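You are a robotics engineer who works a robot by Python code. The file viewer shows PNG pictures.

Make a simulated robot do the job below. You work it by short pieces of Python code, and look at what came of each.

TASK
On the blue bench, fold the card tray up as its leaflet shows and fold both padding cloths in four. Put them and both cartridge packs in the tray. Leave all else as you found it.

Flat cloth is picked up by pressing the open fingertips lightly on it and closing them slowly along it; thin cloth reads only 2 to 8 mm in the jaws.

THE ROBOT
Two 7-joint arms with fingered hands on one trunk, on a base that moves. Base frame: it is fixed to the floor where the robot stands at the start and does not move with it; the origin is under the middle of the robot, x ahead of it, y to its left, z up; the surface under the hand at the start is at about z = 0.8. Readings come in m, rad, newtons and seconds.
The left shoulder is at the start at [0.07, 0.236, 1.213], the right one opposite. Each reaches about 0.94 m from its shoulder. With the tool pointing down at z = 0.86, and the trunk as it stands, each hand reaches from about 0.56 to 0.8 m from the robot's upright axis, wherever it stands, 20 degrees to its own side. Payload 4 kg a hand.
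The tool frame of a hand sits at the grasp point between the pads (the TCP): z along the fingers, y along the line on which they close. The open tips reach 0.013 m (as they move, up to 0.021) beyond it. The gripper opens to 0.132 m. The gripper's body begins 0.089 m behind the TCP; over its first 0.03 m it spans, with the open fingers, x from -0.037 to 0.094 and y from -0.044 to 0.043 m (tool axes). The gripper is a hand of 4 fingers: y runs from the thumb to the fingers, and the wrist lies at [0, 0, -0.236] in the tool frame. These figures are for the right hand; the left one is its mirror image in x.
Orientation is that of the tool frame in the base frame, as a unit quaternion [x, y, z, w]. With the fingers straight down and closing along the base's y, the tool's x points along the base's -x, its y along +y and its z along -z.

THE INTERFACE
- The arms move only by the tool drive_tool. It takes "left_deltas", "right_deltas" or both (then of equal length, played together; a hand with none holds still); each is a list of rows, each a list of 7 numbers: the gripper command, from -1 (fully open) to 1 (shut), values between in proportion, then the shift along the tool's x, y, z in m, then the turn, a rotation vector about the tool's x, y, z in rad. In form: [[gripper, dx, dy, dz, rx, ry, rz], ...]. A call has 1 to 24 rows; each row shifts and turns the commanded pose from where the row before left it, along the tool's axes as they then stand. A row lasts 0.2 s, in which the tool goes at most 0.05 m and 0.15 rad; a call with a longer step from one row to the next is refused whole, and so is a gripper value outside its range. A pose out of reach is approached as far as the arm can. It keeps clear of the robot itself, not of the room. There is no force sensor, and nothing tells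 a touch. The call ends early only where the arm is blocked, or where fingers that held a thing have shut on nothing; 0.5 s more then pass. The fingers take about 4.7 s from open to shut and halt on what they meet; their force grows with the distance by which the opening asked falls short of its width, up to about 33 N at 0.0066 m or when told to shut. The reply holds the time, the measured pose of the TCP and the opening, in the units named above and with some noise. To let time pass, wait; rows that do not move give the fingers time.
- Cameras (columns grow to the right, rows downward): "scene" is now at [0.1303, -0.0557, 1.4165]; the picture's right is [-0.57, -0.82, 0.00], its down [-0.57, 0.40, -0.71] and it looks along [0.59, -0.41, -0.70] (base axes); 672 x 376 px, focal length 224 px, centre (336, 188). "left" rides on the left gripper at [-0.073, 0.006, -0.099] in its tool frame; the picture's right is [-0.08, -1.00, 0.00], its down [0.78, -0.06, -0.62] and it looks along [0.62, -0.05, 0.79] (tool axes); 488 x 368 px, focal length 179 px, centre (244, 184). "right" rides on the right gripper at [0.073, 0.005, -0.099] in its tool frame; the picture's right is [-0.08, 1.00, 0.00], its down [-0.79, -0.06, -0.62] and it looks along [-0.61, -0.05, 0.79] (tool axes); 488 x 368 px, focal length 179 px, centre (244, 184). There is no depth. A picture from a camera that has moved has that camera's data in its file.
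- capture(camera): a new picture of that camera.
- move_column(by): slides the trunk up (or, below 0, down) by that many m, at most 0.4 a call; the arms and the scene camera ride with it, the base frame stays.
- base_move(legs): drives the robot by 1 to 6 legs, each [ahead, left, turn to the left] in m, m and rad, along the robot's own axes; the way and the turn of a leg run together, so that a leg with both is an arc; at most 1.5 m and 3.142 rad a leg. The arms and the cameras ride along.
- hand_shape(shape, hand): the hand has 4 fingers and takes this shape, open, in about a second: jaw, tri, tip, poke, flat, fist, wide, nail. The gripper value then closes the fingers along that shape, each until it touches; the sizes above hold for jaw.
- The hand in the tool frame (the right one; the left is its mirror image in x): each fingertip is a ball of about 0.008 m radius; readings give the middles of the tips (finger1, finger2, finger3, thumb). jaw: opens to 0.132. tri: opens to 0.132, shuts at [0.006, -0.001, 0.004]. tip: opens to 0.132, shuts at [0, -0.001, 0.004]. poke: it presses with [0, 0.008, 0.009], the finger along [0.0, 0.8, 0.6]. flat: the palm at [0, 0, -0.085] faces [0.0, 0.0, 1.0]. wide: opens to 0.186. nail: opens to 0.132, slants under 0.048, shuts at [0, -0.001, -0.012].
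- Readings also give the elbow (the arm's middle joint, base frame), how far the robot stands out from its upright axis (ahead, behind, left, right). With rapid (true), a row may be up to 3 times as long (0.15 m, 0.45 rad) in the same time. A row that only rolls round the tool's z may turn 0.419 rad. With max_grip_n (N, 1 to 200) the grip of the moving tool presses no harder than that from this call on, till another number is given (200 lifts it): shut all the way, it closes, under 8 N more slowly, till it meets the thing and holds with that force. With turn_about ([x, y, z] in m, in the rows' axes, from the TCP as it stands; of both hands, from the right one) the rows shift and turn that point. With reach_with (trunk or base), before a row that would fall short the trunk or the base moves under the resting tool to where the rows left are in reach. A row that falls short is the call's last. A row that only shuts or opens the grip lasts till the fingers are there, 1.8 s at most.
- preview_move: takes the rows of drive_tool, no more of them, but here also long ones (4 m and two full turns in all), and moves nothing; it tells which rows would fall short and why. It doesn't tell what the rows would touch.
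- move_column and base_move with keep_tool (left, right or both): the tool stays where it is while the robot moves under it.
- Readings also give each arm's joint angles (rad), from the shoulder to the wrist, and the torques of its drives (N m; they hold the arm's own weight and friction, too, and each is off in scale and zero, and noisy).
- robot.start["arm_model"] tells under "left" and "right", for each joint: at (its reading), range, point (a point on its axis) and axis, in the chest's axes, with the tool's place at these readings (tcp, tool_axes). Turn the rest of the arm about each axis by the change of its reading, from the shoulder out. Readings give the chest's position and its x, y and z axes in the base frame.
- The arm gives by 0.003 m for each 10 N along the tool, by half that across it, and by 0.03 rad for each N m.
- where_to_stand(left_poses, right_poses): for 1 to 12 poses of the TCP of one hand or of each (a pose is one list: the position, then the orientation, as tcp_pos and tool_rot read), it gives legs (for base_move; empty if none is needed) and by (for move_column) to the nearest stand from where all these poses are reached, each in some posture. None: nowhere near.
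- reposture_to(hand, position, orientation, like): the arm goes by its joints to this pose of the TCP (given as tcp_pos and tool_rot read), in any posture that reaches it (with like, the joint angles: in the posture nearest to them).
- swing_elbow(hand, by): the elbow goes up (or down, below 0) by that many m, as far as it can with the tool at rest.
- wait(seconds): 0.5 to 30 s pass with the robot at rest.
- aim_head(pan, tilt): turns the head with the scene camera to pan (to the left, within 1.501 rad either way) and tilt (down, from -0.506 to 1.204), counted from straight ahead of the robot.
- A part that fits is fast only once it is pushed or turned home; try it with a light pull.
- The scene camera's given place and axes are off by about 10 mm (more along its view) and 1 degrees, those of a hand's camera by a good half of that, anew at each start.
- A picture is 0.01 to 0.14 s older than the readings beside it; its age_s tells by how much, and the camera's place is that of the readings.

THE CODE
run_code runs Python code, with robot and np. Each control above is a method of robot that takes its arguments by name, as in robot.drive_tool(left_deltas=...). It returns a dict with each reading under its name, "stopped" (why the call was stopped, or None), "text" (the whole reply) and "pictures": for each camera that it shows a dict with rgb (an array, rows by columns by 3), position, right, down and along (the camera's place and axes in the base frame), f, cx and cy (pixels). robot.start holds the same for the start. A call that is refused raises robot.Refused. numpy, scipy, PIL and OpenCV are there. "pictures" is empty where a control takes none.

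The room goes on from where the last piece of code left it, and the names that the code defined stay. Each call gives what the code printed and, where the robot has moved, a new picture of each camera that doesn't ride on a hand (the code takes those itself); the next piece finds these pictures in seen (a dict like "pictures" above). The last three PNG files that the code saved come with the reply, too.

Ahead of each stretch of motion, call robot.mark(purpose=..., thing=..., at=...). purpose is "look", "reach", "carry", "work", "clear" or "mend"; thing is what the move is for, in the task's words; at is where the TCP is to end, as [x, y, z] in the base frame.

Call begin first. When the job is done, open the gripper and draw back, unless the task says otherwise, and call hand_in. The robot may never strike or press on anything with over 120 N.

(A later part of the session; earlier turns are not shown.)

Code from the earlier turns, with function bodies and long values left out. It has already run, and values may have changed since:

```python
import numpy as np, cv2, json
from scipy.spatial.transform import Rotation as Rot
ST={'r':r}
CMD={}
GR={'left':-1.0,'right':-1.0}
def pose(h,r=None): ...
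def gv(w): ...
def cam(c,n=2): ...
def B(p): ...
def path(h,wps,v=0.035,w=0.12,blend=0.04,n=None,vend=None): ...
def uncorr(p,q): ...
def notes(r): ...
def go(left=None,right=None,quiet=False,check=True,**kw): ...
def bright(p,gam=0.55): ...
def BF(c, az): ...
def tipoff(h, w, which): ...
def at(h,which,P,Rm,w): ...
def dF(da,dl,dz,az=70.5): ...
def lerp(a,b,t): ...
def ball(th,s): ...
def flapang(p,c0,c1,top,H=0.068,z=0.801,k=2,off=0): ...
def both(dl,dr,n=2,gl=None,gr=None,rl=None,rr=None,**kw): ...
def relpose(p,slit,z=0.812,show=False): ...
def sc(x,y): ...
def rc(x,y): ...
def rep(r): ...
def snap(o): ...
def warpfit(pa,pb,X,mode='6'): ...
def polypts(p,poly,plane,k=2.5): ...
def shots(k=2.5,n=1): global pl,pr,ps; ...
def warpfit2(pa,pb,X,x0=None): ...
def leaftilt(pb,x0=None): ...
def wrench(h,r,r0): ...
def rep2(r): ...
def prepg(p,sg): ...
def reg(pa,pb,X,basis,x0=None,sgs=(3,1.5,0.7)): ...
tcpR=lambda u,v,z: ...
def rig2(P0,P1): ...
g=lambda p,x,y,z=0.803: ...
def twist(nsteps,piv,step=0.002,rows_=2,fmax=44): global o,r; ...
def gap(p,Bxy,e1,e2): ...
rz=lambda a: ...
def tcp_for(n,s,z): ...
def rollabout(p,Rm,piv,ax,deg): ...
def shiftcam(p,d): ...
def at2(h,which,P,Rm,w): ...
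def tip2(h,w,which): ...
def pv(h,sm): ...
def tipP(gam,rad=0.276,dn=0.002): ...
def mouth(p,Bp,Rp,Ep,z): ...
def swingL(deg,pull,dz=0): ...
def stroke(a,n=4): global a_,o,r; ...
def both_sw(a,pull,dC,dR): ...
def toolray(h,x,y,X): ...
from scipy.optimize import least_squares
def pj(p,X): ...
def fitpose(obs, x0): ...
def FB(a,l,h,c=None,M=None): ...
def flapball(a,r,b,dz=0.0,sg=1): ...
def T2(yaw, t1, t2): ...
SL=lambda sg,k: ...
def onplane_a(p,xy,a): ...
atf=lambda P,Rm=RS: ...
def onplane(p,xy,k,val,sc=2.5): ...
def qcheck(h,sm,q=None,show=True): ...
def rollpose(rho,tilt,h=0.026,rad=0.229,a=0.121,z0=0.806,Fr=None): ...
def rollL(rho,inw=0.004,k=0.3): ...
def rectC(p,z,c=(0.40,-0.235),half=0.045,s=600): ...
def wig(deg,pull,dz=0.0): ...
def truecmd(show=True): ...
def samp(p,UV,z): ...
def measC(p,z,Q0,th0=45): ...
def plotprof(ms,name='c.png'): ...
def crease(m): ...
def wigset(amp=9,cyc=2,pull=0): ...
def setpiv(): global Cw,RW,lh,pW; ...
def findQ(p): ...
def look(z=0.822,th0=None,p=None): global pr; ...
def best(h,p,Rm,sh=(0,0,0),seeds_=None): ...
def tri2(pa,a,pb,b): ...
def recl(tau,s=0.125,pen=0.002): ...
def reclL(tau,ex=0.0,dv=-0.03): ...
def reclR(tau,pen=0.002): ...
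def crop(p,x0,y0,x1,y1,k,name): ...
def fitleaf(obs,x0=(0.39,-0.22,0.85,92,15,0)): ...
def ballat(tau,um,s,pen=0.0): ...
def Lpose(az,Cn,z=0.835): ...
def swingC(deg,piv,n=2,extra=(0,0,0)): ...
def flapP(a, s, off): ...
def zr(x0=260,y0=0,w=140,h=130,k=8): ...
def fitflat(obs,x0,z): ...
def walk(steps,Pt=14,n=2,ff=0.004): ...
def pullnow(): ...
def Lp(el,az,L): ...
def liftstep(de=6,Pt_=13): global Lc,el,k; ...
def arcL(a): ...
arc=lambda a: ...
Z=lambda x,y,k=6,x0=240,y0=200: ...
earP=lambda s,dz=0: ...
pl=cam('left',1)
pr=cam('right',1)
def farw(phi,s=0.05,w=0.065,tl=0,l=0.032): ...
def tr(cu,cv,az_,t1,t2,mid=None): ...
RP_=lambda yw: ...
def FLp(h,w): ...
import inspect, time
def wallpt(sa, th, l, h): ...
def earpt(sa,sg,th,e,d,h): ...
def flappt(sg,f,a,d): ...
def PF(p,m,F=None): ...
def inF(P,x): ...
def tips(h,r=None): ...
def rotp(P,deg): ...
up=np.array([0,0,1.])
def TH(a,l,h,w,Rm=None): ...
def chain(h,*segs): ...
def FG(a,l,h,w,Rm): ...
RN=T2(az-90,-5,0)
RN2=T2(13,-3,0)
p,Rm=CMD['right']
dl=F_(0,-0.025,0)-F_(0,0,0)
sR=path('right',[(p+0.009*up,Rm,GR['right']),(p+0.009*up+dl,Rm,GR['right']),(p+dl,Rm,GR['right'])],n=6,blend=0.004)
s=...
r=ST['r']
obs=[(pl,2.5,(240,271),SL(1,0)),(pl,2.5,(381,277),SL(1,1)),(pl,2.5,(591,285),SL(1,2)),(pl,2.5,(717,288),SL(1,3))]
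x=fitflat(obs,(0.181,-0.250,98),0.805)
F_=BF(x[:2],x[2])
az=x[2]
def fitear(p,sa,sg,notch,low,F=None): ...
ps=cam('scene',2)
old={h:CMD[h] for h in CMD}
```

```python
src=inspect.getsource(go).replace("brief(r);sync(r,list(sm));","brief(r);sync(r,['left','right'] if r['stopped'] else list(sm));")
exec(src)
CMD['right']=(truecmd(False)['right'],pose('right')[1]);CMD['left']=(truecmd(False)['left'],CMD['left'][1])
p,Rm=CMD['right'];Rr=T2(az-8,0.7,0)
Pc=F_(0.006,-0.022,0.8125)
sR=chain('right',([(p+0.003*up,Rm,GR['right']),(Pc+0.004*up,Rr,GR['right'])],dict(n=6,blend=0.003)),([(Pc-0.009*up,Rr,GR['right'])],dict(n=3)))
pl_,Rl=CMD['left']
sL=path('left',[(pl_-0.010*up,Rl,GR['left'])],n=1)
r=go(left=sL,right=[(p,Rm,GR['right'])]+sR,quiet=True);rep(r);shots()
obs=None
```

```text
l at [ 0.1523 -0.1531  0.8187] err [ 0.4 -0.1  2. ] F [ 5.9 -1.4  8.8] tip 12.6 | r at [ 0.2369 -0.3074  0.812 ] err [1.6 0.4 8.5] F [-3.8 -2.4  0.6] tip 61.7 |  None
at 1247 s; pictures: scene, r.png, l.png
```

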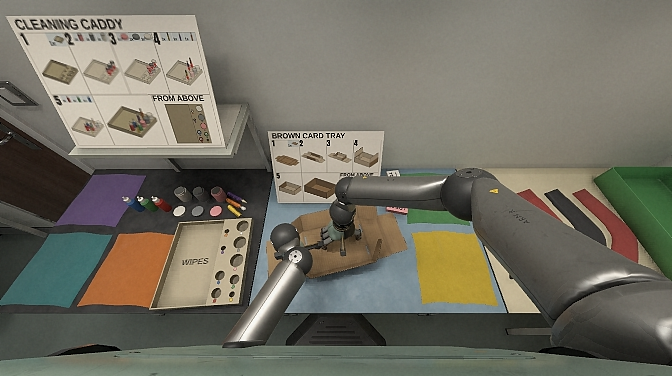

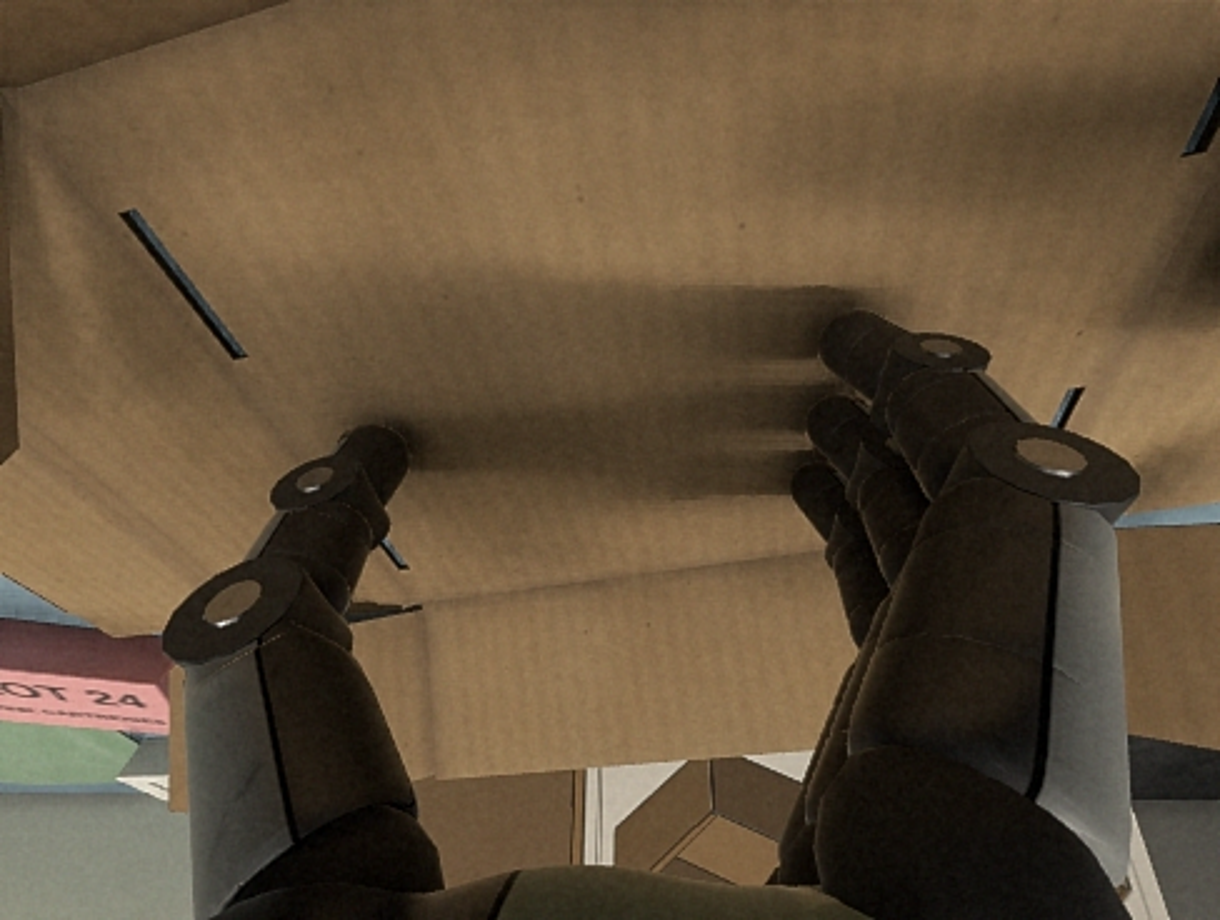

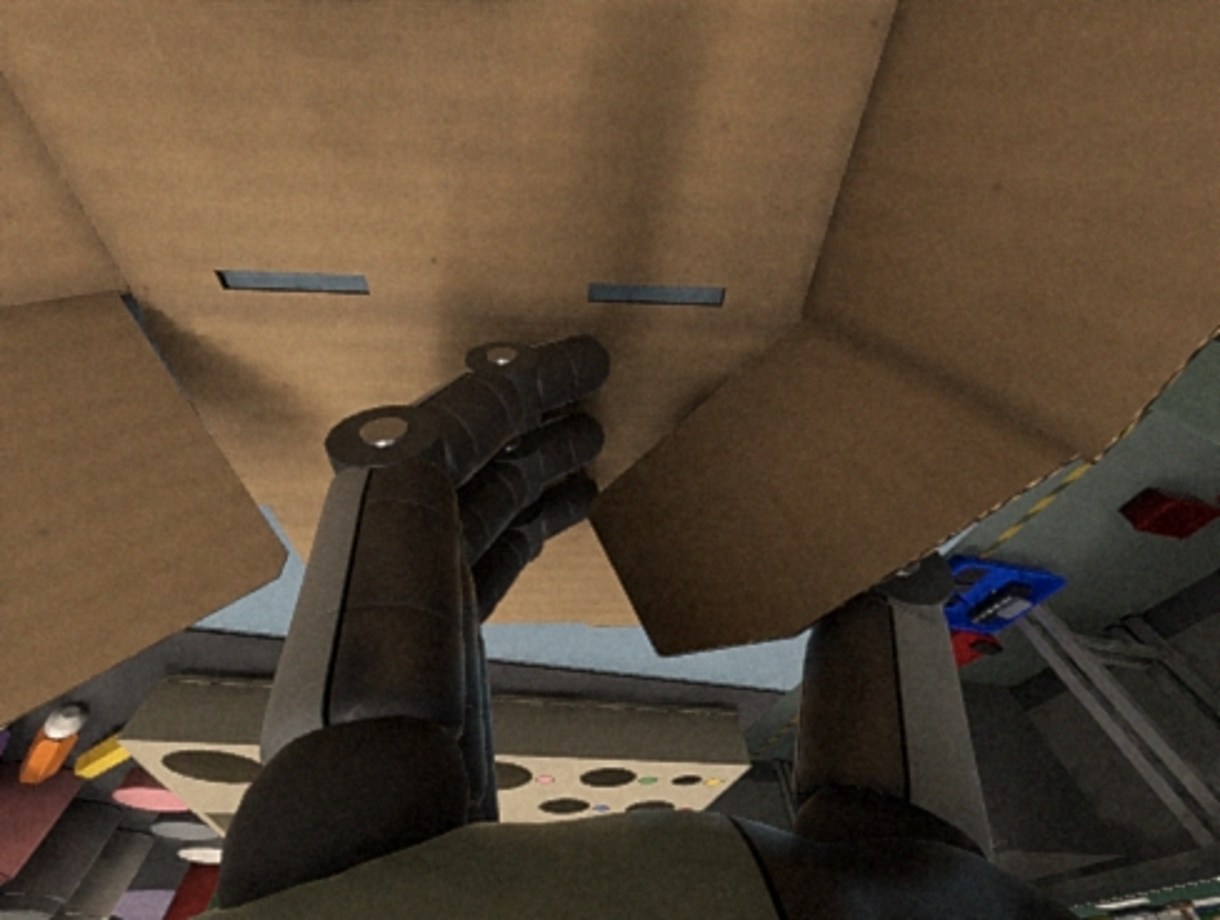

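```python
wps=[TH(-0.052,0.148,0.012,0.046,RN2),TH(-0.042,0.135,0.013,0.046,RN2),TH(-0.04,0.106,0.013,0.046,RN2)]
s=path('left',wps,v=0.012,blend=0.006)
try: r=go(left=s,quiet=True)
except RuntimeError as e: print(e)
r=ST['r'];rep(r);shots();print([inF(t,x).tolist() for t in tips('left')])
```

```text
l at [ 0.1914 -0.1849  0.8287] err [-1.2  1.8  0.9] F [1.1 2.4 7.2] tip 24.4 | r at [ 0.2372 -0.3076  0.8121] err [1.9 0.2 8.6] F [-2.7 -2.8  0.5] tip 62.6 |  None
[[0.0215, 0.0843, 0.0169], [0.0214, 0.1072, 0.0165], [0.021, 0.1303, 0.0164], [-0.0412, 0.1087, 0.0197]]
at 1249 s; pictures: scene, r.png, l.png
```

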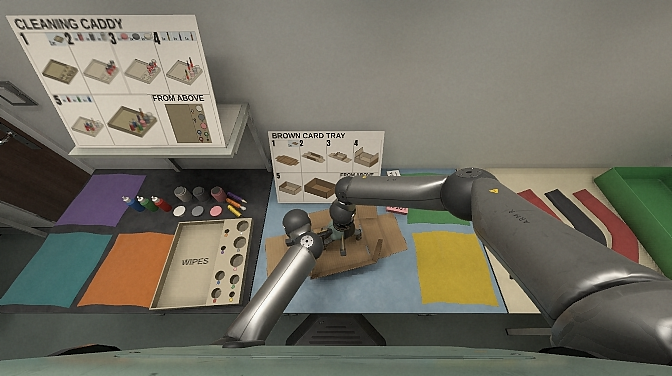

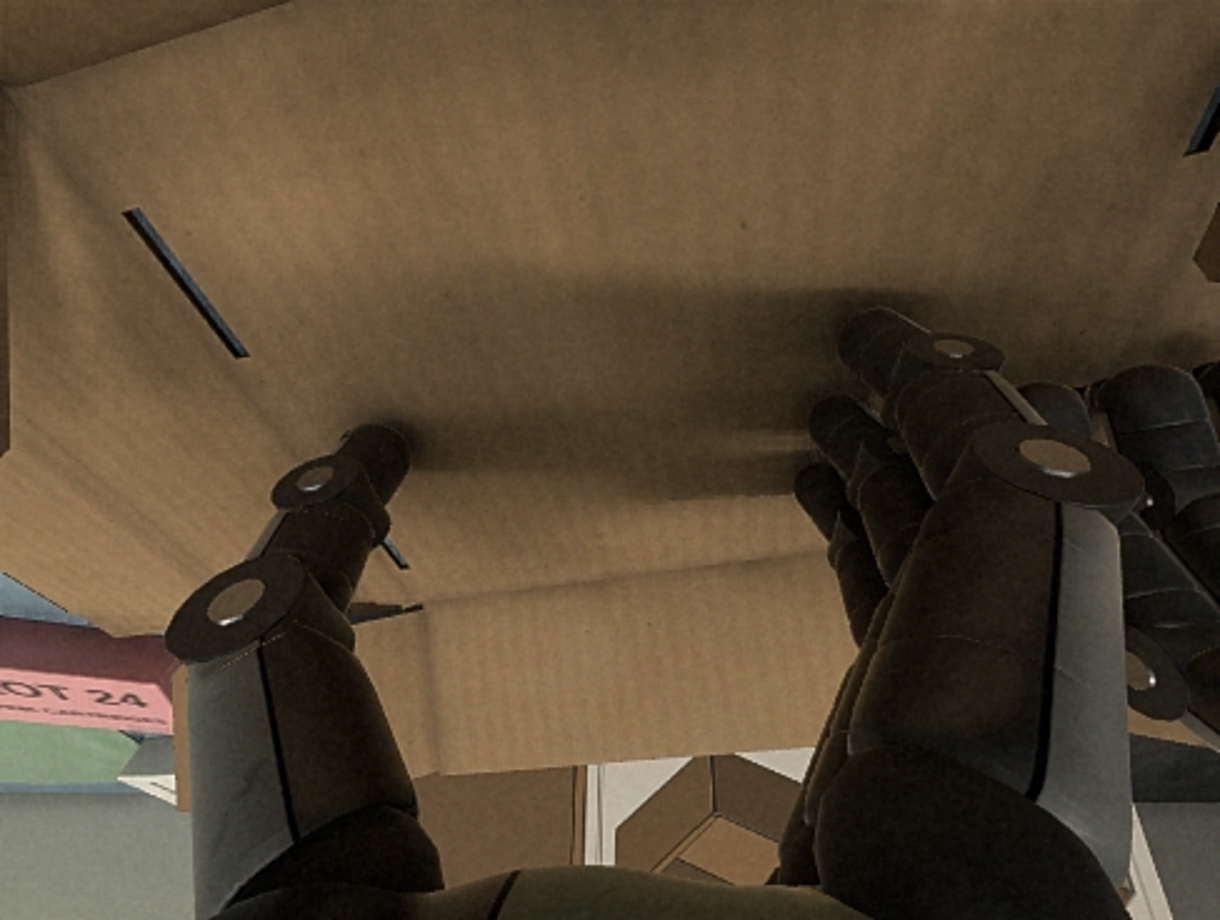

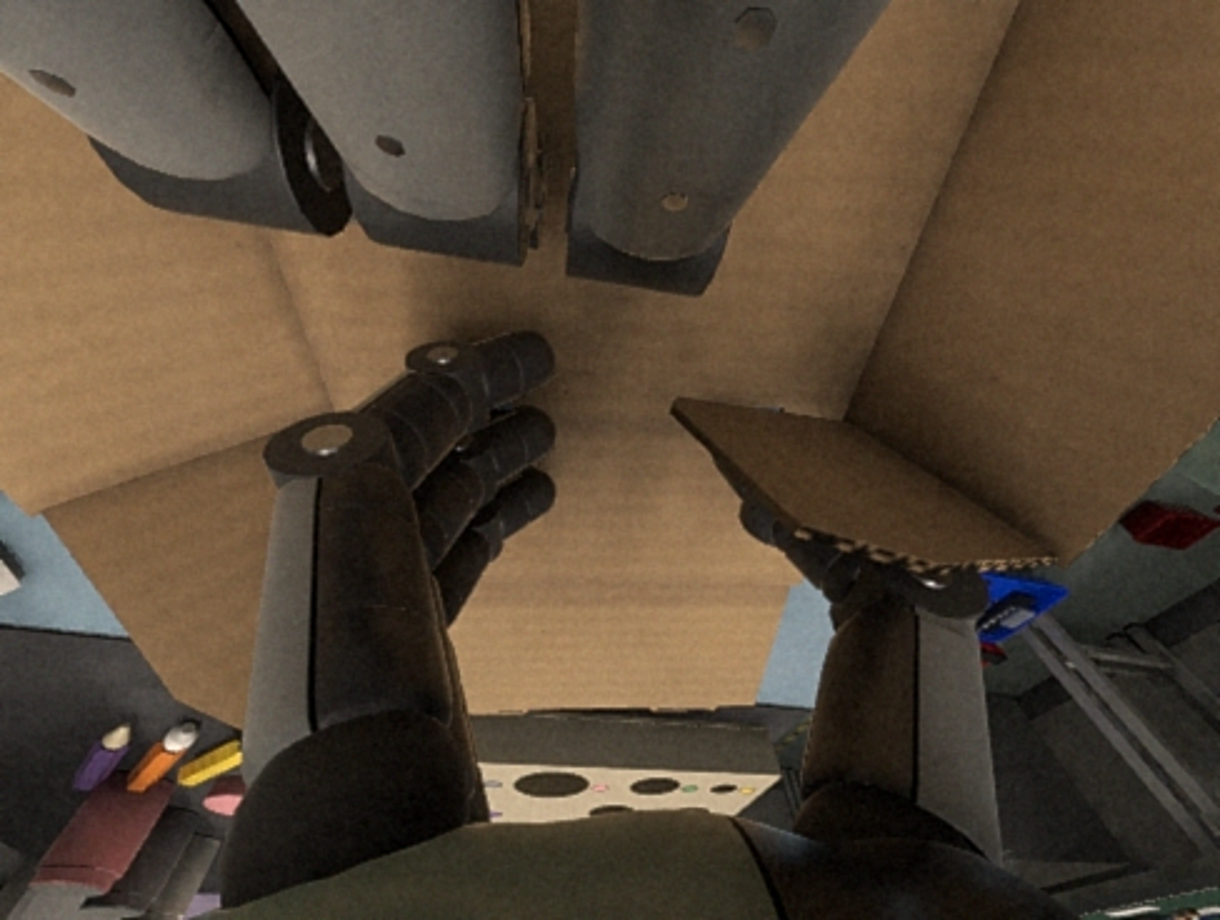

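```python
sL=path('left',[FG(0.021,0.15,0.012,0.046,RN2),FG(0.018,0.16,-0.002,0.046,RN2)],v=0.02,blend=0.008)
p,Rm=CMD['right']
sR=[(p,Rm,GR['right'])]*(len(sL)-1)+path('right',[(p+0.085*up,Rm,gv(0.10))],v=0.02)
robot.mark(purpose='work',thing='card tray: tip the right end up',at=list(sL[-1][0]))
r=go(left=sL,right=sR,quiet=True);rep(r);shots()
```

```text
l at [ 0.175  -0.1351  0.82  ] err [ 0.3 -0.2  2.9] F [ 5.5 -4.5 10.3] tip 24.4 | r at [ 0.2362 -0.3085  0.8892] err [ 0.9 -0.7  0.7] F [ -1.9   0.3 -19.7] tip 57.1 |  None
at 1252 s; pictures: scene, r.png, l.png
```

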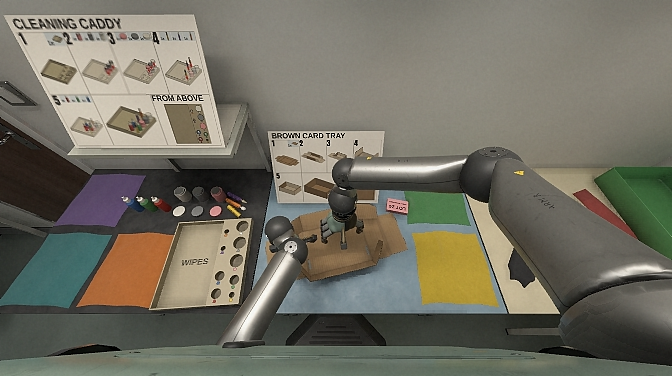

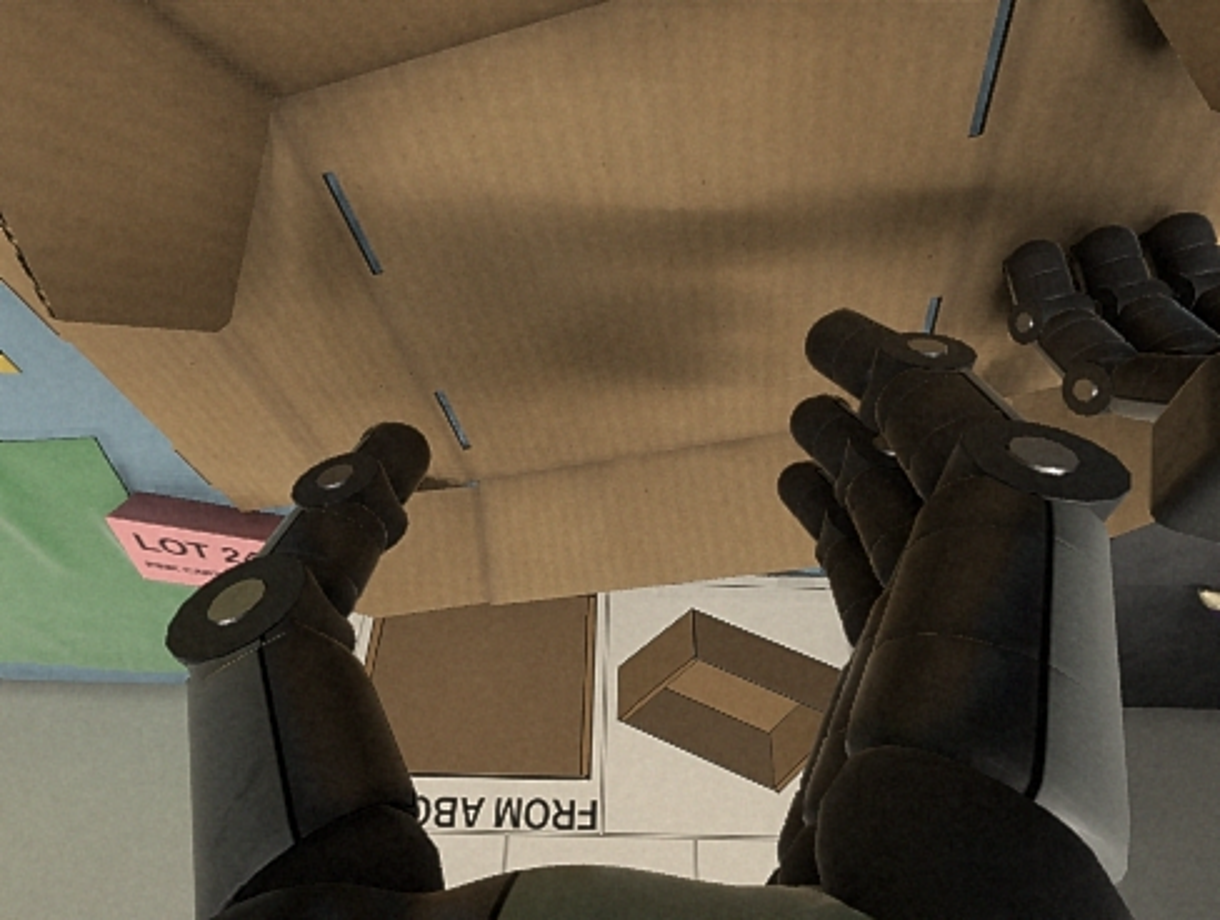

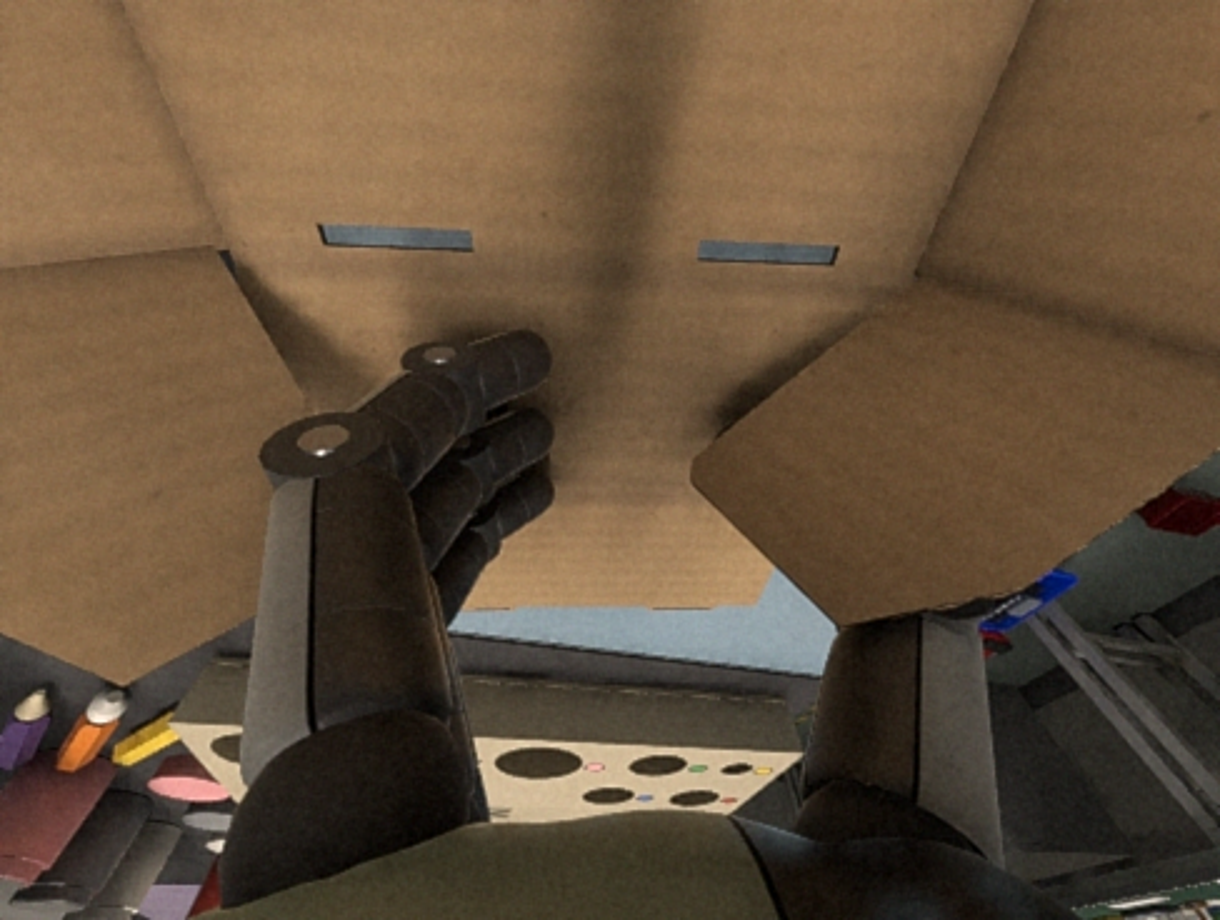

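```python
obs2=[(pr,2.5,(378,272),SL(-1,2)),(pr,2.5,(329,174),SL(-1,3)),(pr,2.5,(466,447),SL(-1,0)),(pr,2.5,(438,393),SL(-1,1)),(pr,2.5,(976,135),SL(1,2)),(pr,2.5,(936,298),SL(1,1))]
x2=fitflat(obs2,(0.22,-0.28,103),0.8015);F2=BF(x2[:2],x2[2])
def P3d(p,m,F,z): return np.round(pj(p,F(m[0],m[1],z+m[2]))*2.5)
for th in (45,55,65): print(th,P3d(pr,wallpt(1,th,-0.109,0.066),F2,0.8015),P3d(pr,wallpt(1,th,0.05,0.066),F2,0.8015),[P3d(pr,earpt(1,-1,th,e,0.06,0.06),F2,0.8015) for e in (0,15,30)])
for e in (45,60,75): print(e,P3d(pr,earpt(-1,-1,60,e,0.075,0.004),F2,0.8015),P3d(pr,earpt(-1,-1,60,e,0.075,0.045),F2,0.8015))
obs=[(pl,2.5,(321,235),SL(1,0)),(pl,2.5,(472,241),SL(1,1)),(pl,2.5,(698,250),SL(1,2)),(pl,2.5,(837,255),SL(1,3))]
x=fitflat(obs,(0.22,-0.28,103),0.805);F_=BF(x[:2],x[2]);az=x[2]
ps=cam('scene',2);crop(ps,230,170,430,310,6,'s.png')
```

```text
flat [  0.2196  -0.286  101.5062] rms 1.37
45 [501. 608.] [808. 570.] [array([397., 609.]), array([382., 616.]), array([374., 622.])]
55 [492. 611.] [814. 571.] [array([385., 612.]), array([368., 613.]), array([359., 614.])]
65 [482. 610.] [821. 568.] [array([372., 611.]), array([354., 607.]), array([344., 601.])]
45 [168. 277.] [-12. 237.]
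60 [220. 304.] [ 58. 274.]
75 [274. 317.] [131. 290.]
flat [  0.2256  -0.2869 103.7209] rms 0.83
at 1252 s; pictures: s.png
```

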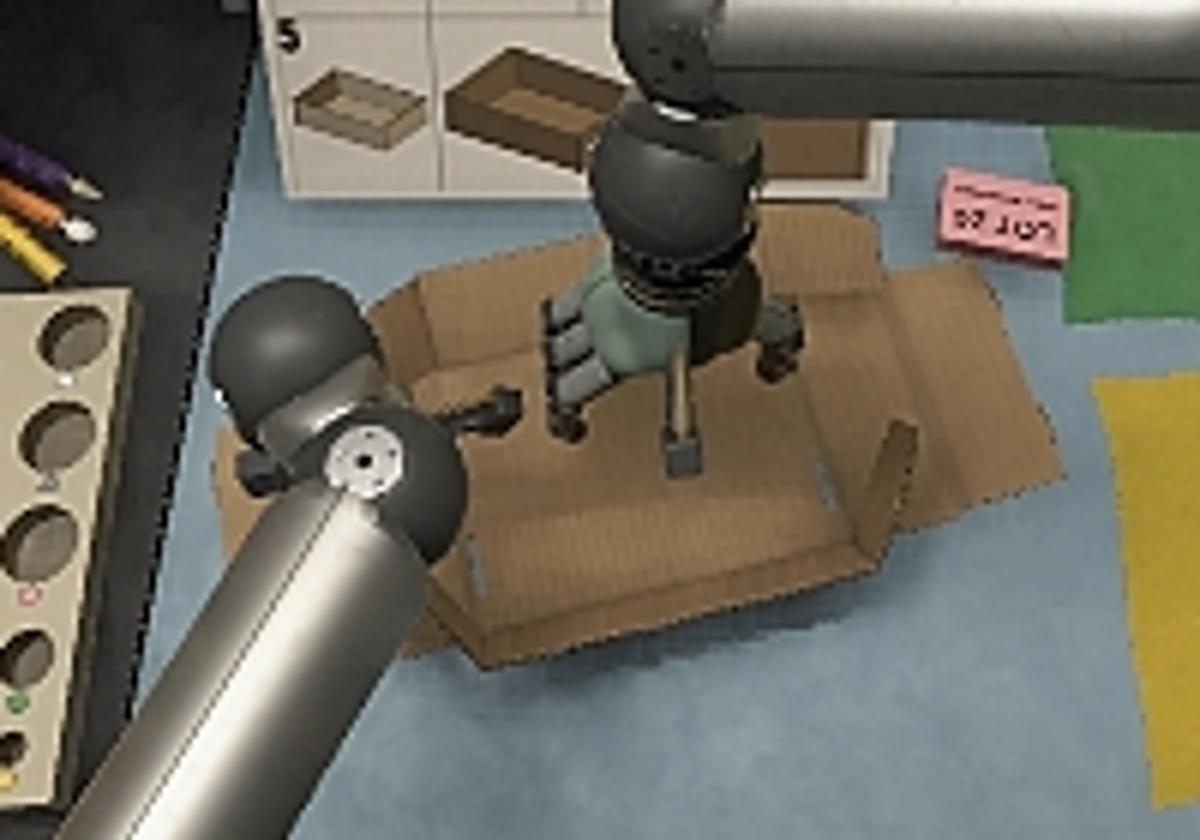

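```python
RP=T2(az-90,-20,-8);Pp=F_(0.1165,0.05,0.843);zt=RP[:,2]
p,Rm=CMD['left']
sL=path('left',[(p+0.09*up,Rm,gv(0.046)),(Pp-0.075*zt,RP,gv(0.046)),(Pp,RP,gv(0.046))],v=0.035,blend=0.03)
FT=BF((0.20,-0.26),92)
RU=T2(92,40,0)
p,Rm=CMD['right']
sR=path('right',[(p+0.025*up,Rm,GR['right']),at('right','thumb',FT(0.02,-0.295,0.90),RU,0.06)],v=0.04,blend=0.03)
print(len(sL),len(sR),pv('left',sL),pv('right',sR))
robot.mark(purpose='reach',thing='card tray: far wall, to lift the blank',at=list(Pp))
r=go(left=sL,right=sR,quiet=True);rep(r);shots()
```

```text
13 10 every row is in reach every row is in reach
l at [ 0.3267 -0.2099  0.8438] err [-0.2  0.8  0.8] F [-0.6 -2.2 -3.2] tip 25.2 | r at [ 0.229  -0.5263  0.9288] err [-0.3  0.1  0.3] F [-1.7  5.6 -8.7] tip 37.6 |  None
at 1257 s; pictures: scene, r.png, l.png
```

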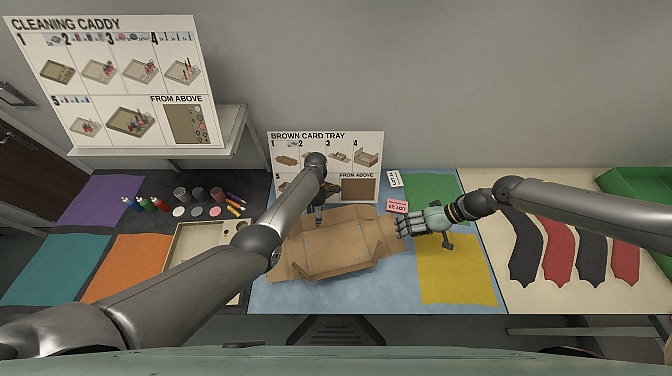

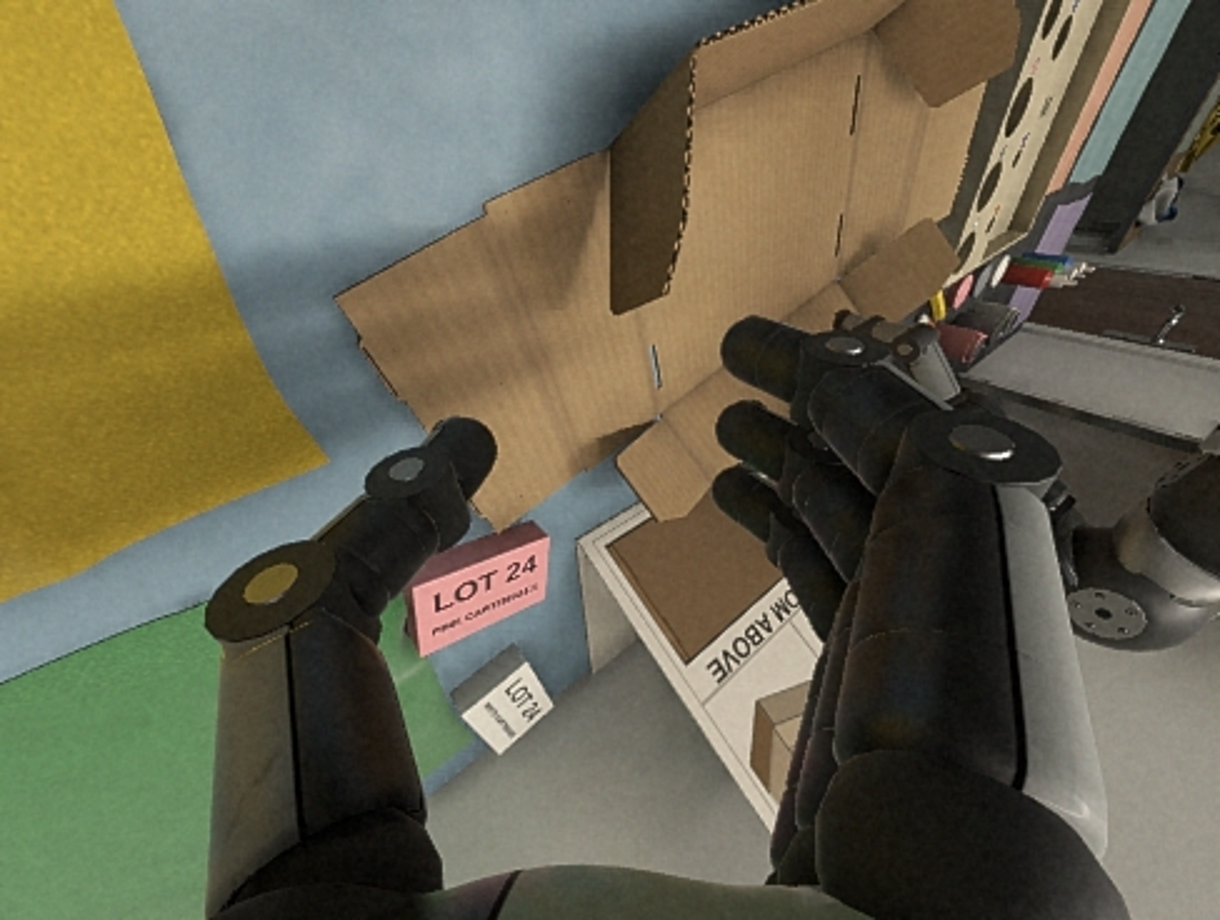

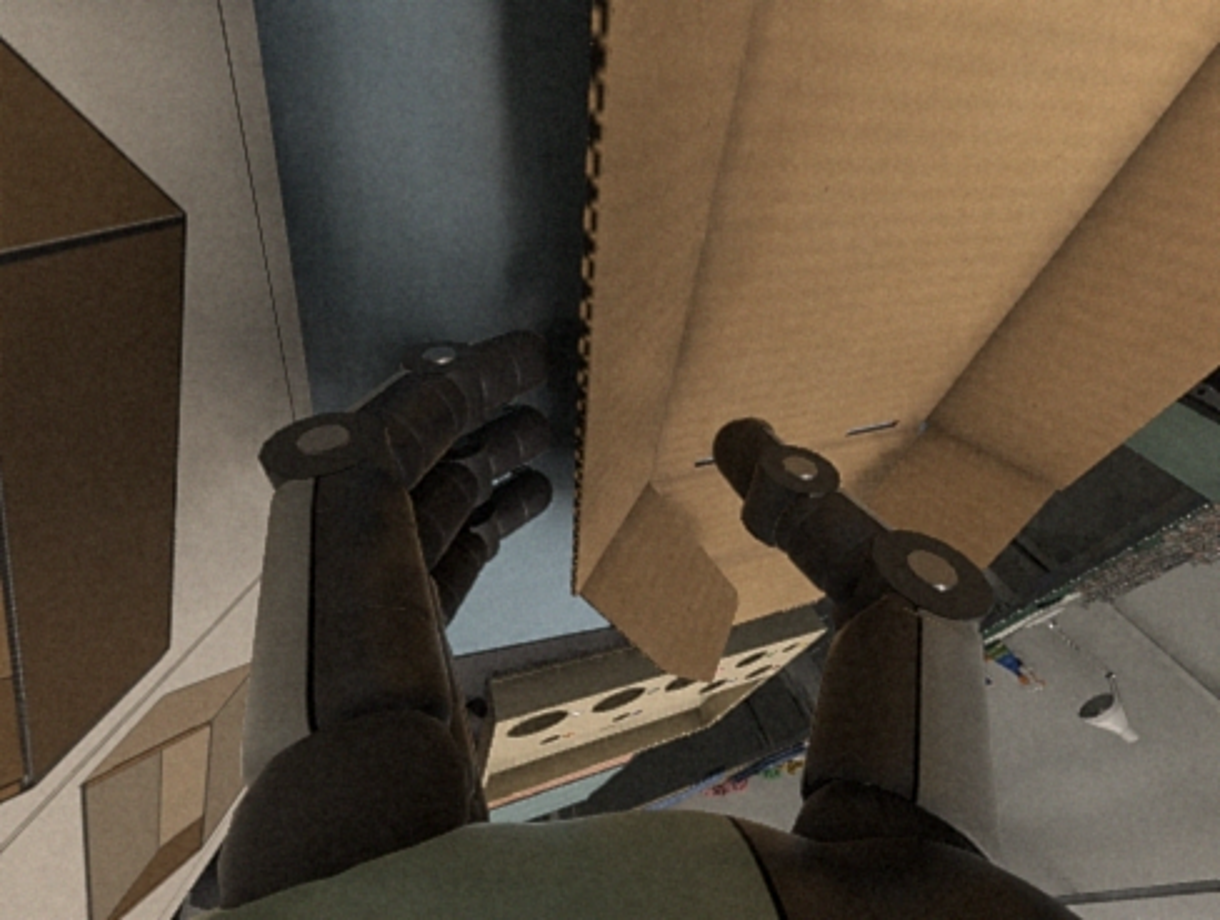

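```python
def frame(x,z=0.805):
    F=BF(x[:2],x[2]);o=F(0,0,z);return o,np.stack([F(1,0,z)-o,F(0,1,z)-o,up],1)
o0,A0=frame(x);xt=np.array([0.20,-0.26,92.]);o1,A1=frame(xt)
def carried(P,Rm,pitch=0,lift=0):
    loc=A0.T@(P-o0);Rl=A0.T@Rm
    Q=Rot.from_euler('x',-np.radians(pitch)).as_matrix();h=np.array([0,0.114,0])
    return o1+A1@(Q@(loc-h)+h)+lift*up,A1@Q@Rl
print(np.linalg.det(A0))
p,Rm=CMD['left']
P1,R1=carried(p,Rm,7,0.006)
print(np.round(B(P1),3))
s=chain('left',([(p,Rm,gv(0.02))],dict(n=1)),([(p,Rm,1.0)],dict(n=1)))
s2=path('left',[(P1,R1,1.0)],n=8);s2=[(a,b,1.0) for a,b,c in s2]
print(pv('left',s2))
robot.mark(purpose='work',thing='card tray: lift the right end',at=list(P1))
r=go(left=s,quiet=True,max_grip_n=20);print(r['left_gripper_width'])
r=go(left=s2,quiet=True);rep(r);shots()
```

```text
0.9999999999999999
[ 0.315 -0.201  0.857]
every row is in reach
0.0013
l at [ 0.3138 -0.2001  0.8565] err [-0.7  0.7 -0. ] F [-0.5 -2.6 -2.2] tip 3.8 | r at [ 0.2292 -0.5266  0.9287] err [-0.1 -0.1  0.2] F [-1.7  5.6 -8.9] tip 37.6 |  None
at 1261 s; pictures: scene, r.png, l.png
```

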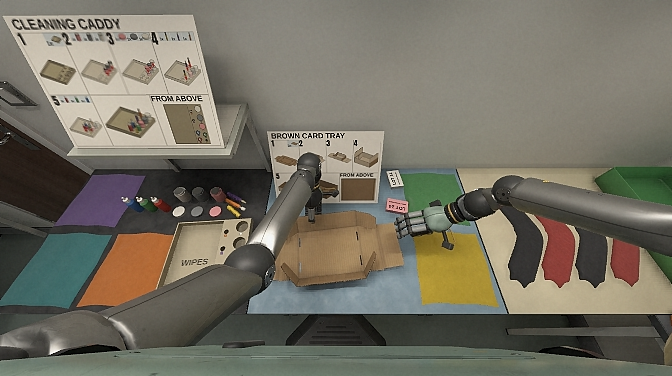

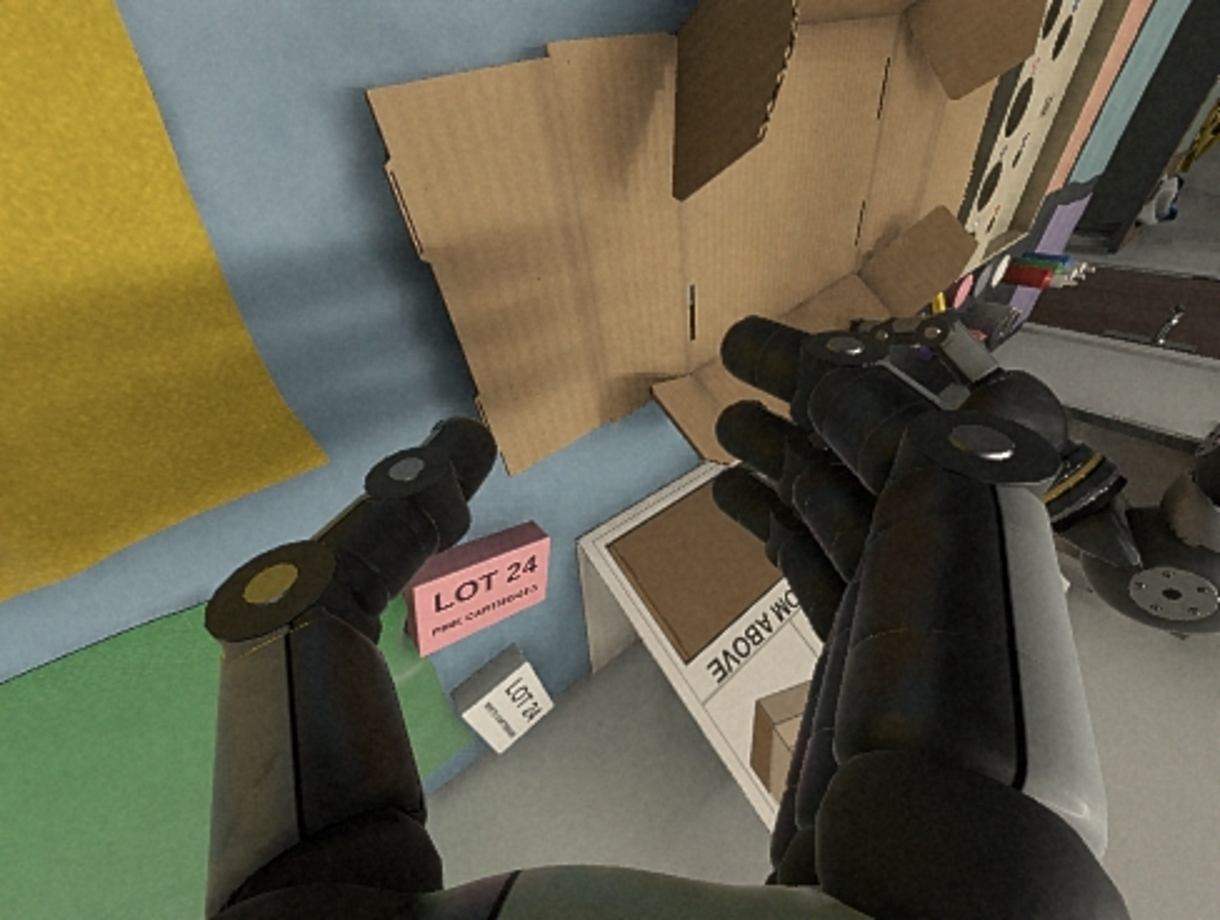

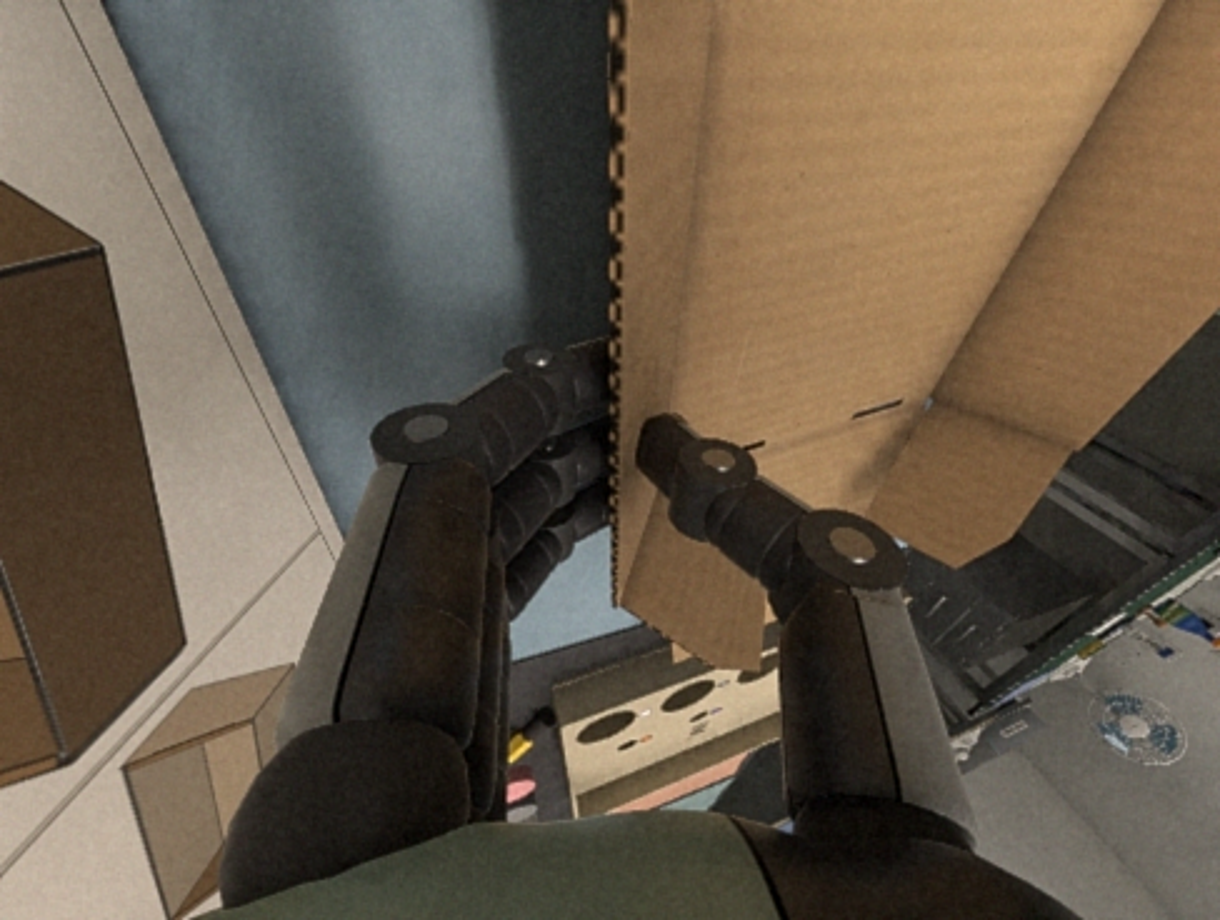

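```python
obs2=[(pr,2.5,(367,90),(-0.081,-0.26,0)),(pr,2.5,(512,476),(0.081,-0.26,0)),(pr,2.5,(547,42),(-0.0875,-0.184,0)),(pr,2.5,(692,338),SL(-1,0)),(pr,2.5,(692,285),SL(-1,1)),(pr,2.5,(889,58),SL(1,3)),(pr,2.5,(880,119),SL(1,2)),(pr,2.5,(864,202),SL(1,1)),(pr,2.5,(858,245),SL(1,0))]
xx,M=fitpose(obs2,(0.2,-0.26,0.82,92,0,-7))
for m in [(-0.081,-0.26,0),(0,-0.26,0),(0.081,-0.26,0),(0,-0.114,0),(0,0.114,0)]: print(np.round(xx[:3]+M@np.array(m),3))
```

```text
[ 0.2088 -0.2628  0.8115 93.9997 -2.7754 -2.0164] rms 0.94
[ 0.146 -0.528  0.817]
[ 0.227 -0.522  0.821]
[ 0.308 -0.516  0.825]
[ 0.217 -0.376  0.815]
[ 0.201 -0.149  0.807]
at 1261 s; pictures: none, as the robot has not moved
```

```python
P2,R2_=carried(p,Rm,12,0.012)
FT=BF((0.2088,-0.2628),94);RU=T2(94,40,0)
sL=path('left',[(P2,R2_,1.0)],n=5)
sR=path('right',[at('right','thumb',FT(0.015,-0.288,0.8135),RU,0.06)],v=0.025)
print(pv('left',sL),pv('right',sR))
robot.mark(purpose='reach',thing='card tray: under the right flap',at=list(sR[-1][0]))
r=go(left=sL,right=sR,quiet=True);rep(r);shots()
```

```text
every row is in reach every row is in reach
l at [ 0.3142 -0.1956  0.8678] err [-0.2  1.1  0.3] F [-0.3 -3.  -2.1] tip 3.8 | r at [ 0.2422 -0.5215  0.842 ] err [ 0.3 -0.1  0. ] F [-1.6  5.6 -8.9] tip 37.6 |  None
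at 1263 s; pictures: scene, r.png, l.png
```

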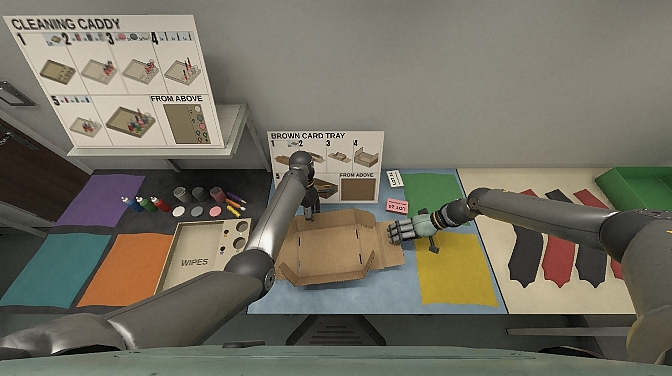

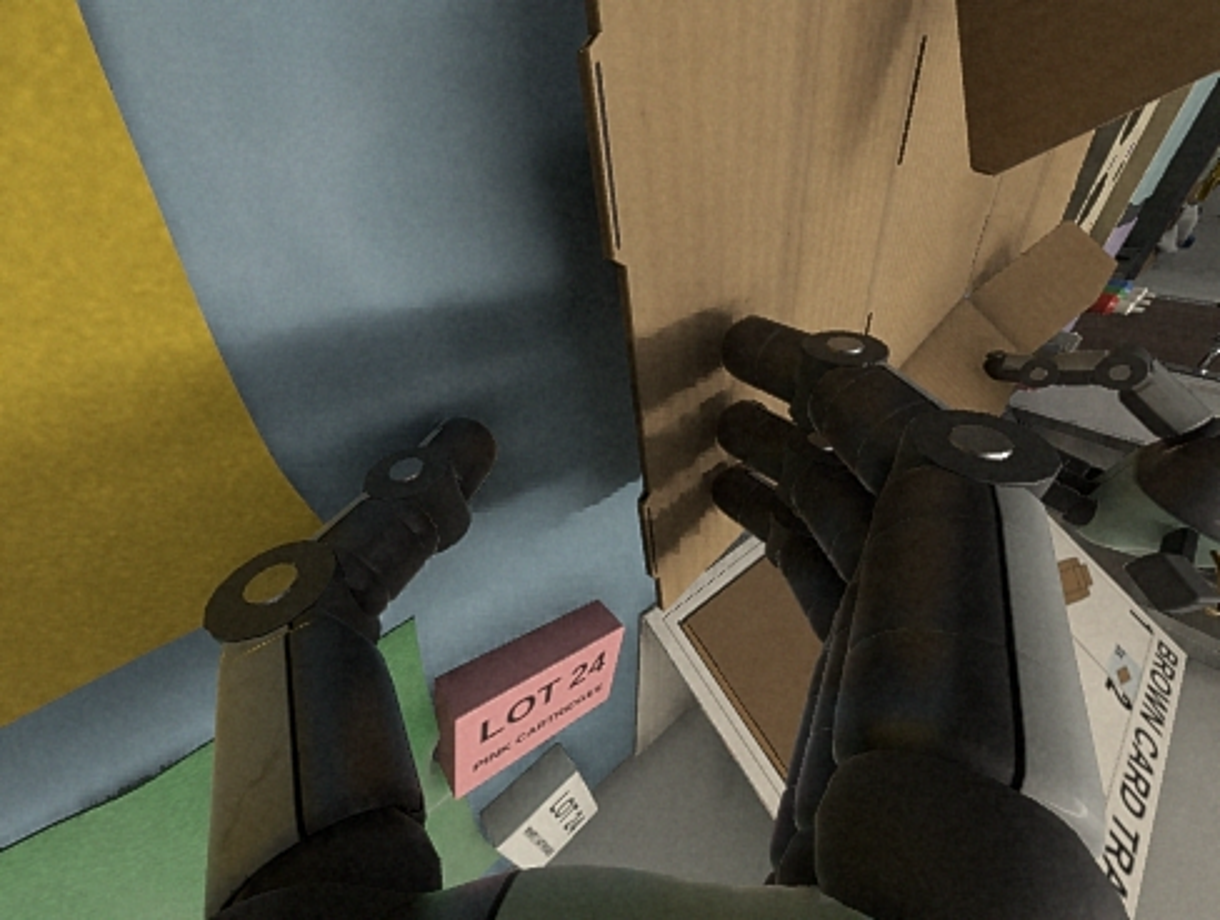

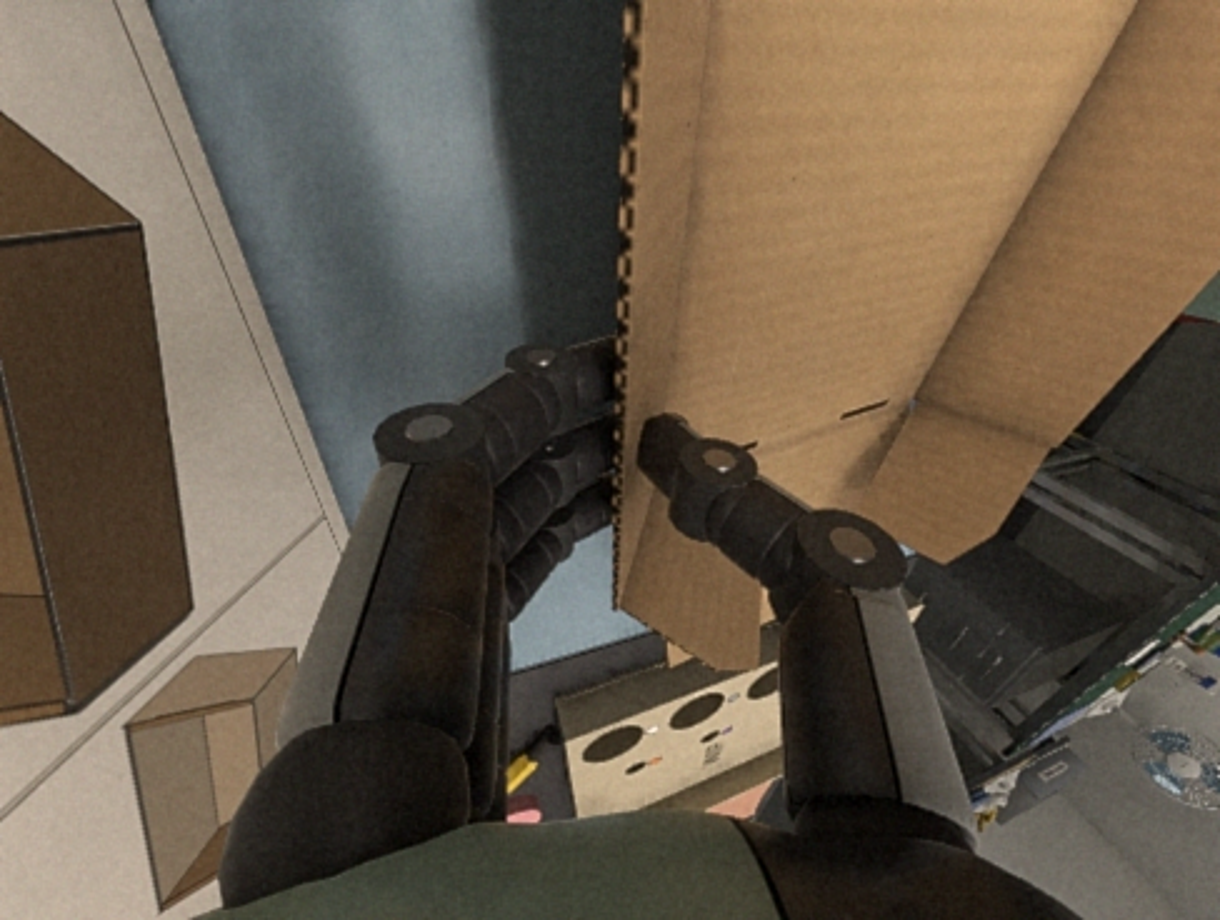

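```python
sR=path('right',[at('right','thumb',FT(0.012,-0.232,0.8135),RU,0.06)],v=0.02)
P3,R3=carried(p,Rm,4,0.002)
RLb=T2(2,0,-8);Pb=FT(0,0.03,0.819)
hold=[(CMD['left'][0],CMD['left'][1],1.0)]*len(sR)
sL=hold+chain('left',([(P3,R3,1.0)],dict(n=4)),([(P3,R3,gv(0.03))],dict(n=3)),([(P3-0.045*R3[:,2],R3,gv(0.04)),(Pb+0.075*up+0.03*(FT(1,0,0)-FT(0,0,0)),RLb,gv(0.07)),(Pb+0.02*up,RLb,gv(0.09))],dict(v=0.03,blend=0.02)))
print(len(sL),pv('left',sL+[(Pb,RLb,gv(0.09))]))
robot.mark(purpose='reach',thing='card tray: hold the base, thumb under the right flap',at=list(Pb))
r=go(left=sL,right=sR,quiet=True);rep(r);shots()
```

```text
23 every row is in reach
l at [ 0.2066 -0.2331  0.8389] err [-0.1 -0.2 -0.1] F [1.9 0.3 5. ] tip 46.8 | r at [ 0.2351 -0.4656  0.842 ] err [0.1 0.2 0. ] F [-1.7  4.5 -8.8] tip 37.6 |  None
at 1270 s; pictures: scene, r.png, l.png
```

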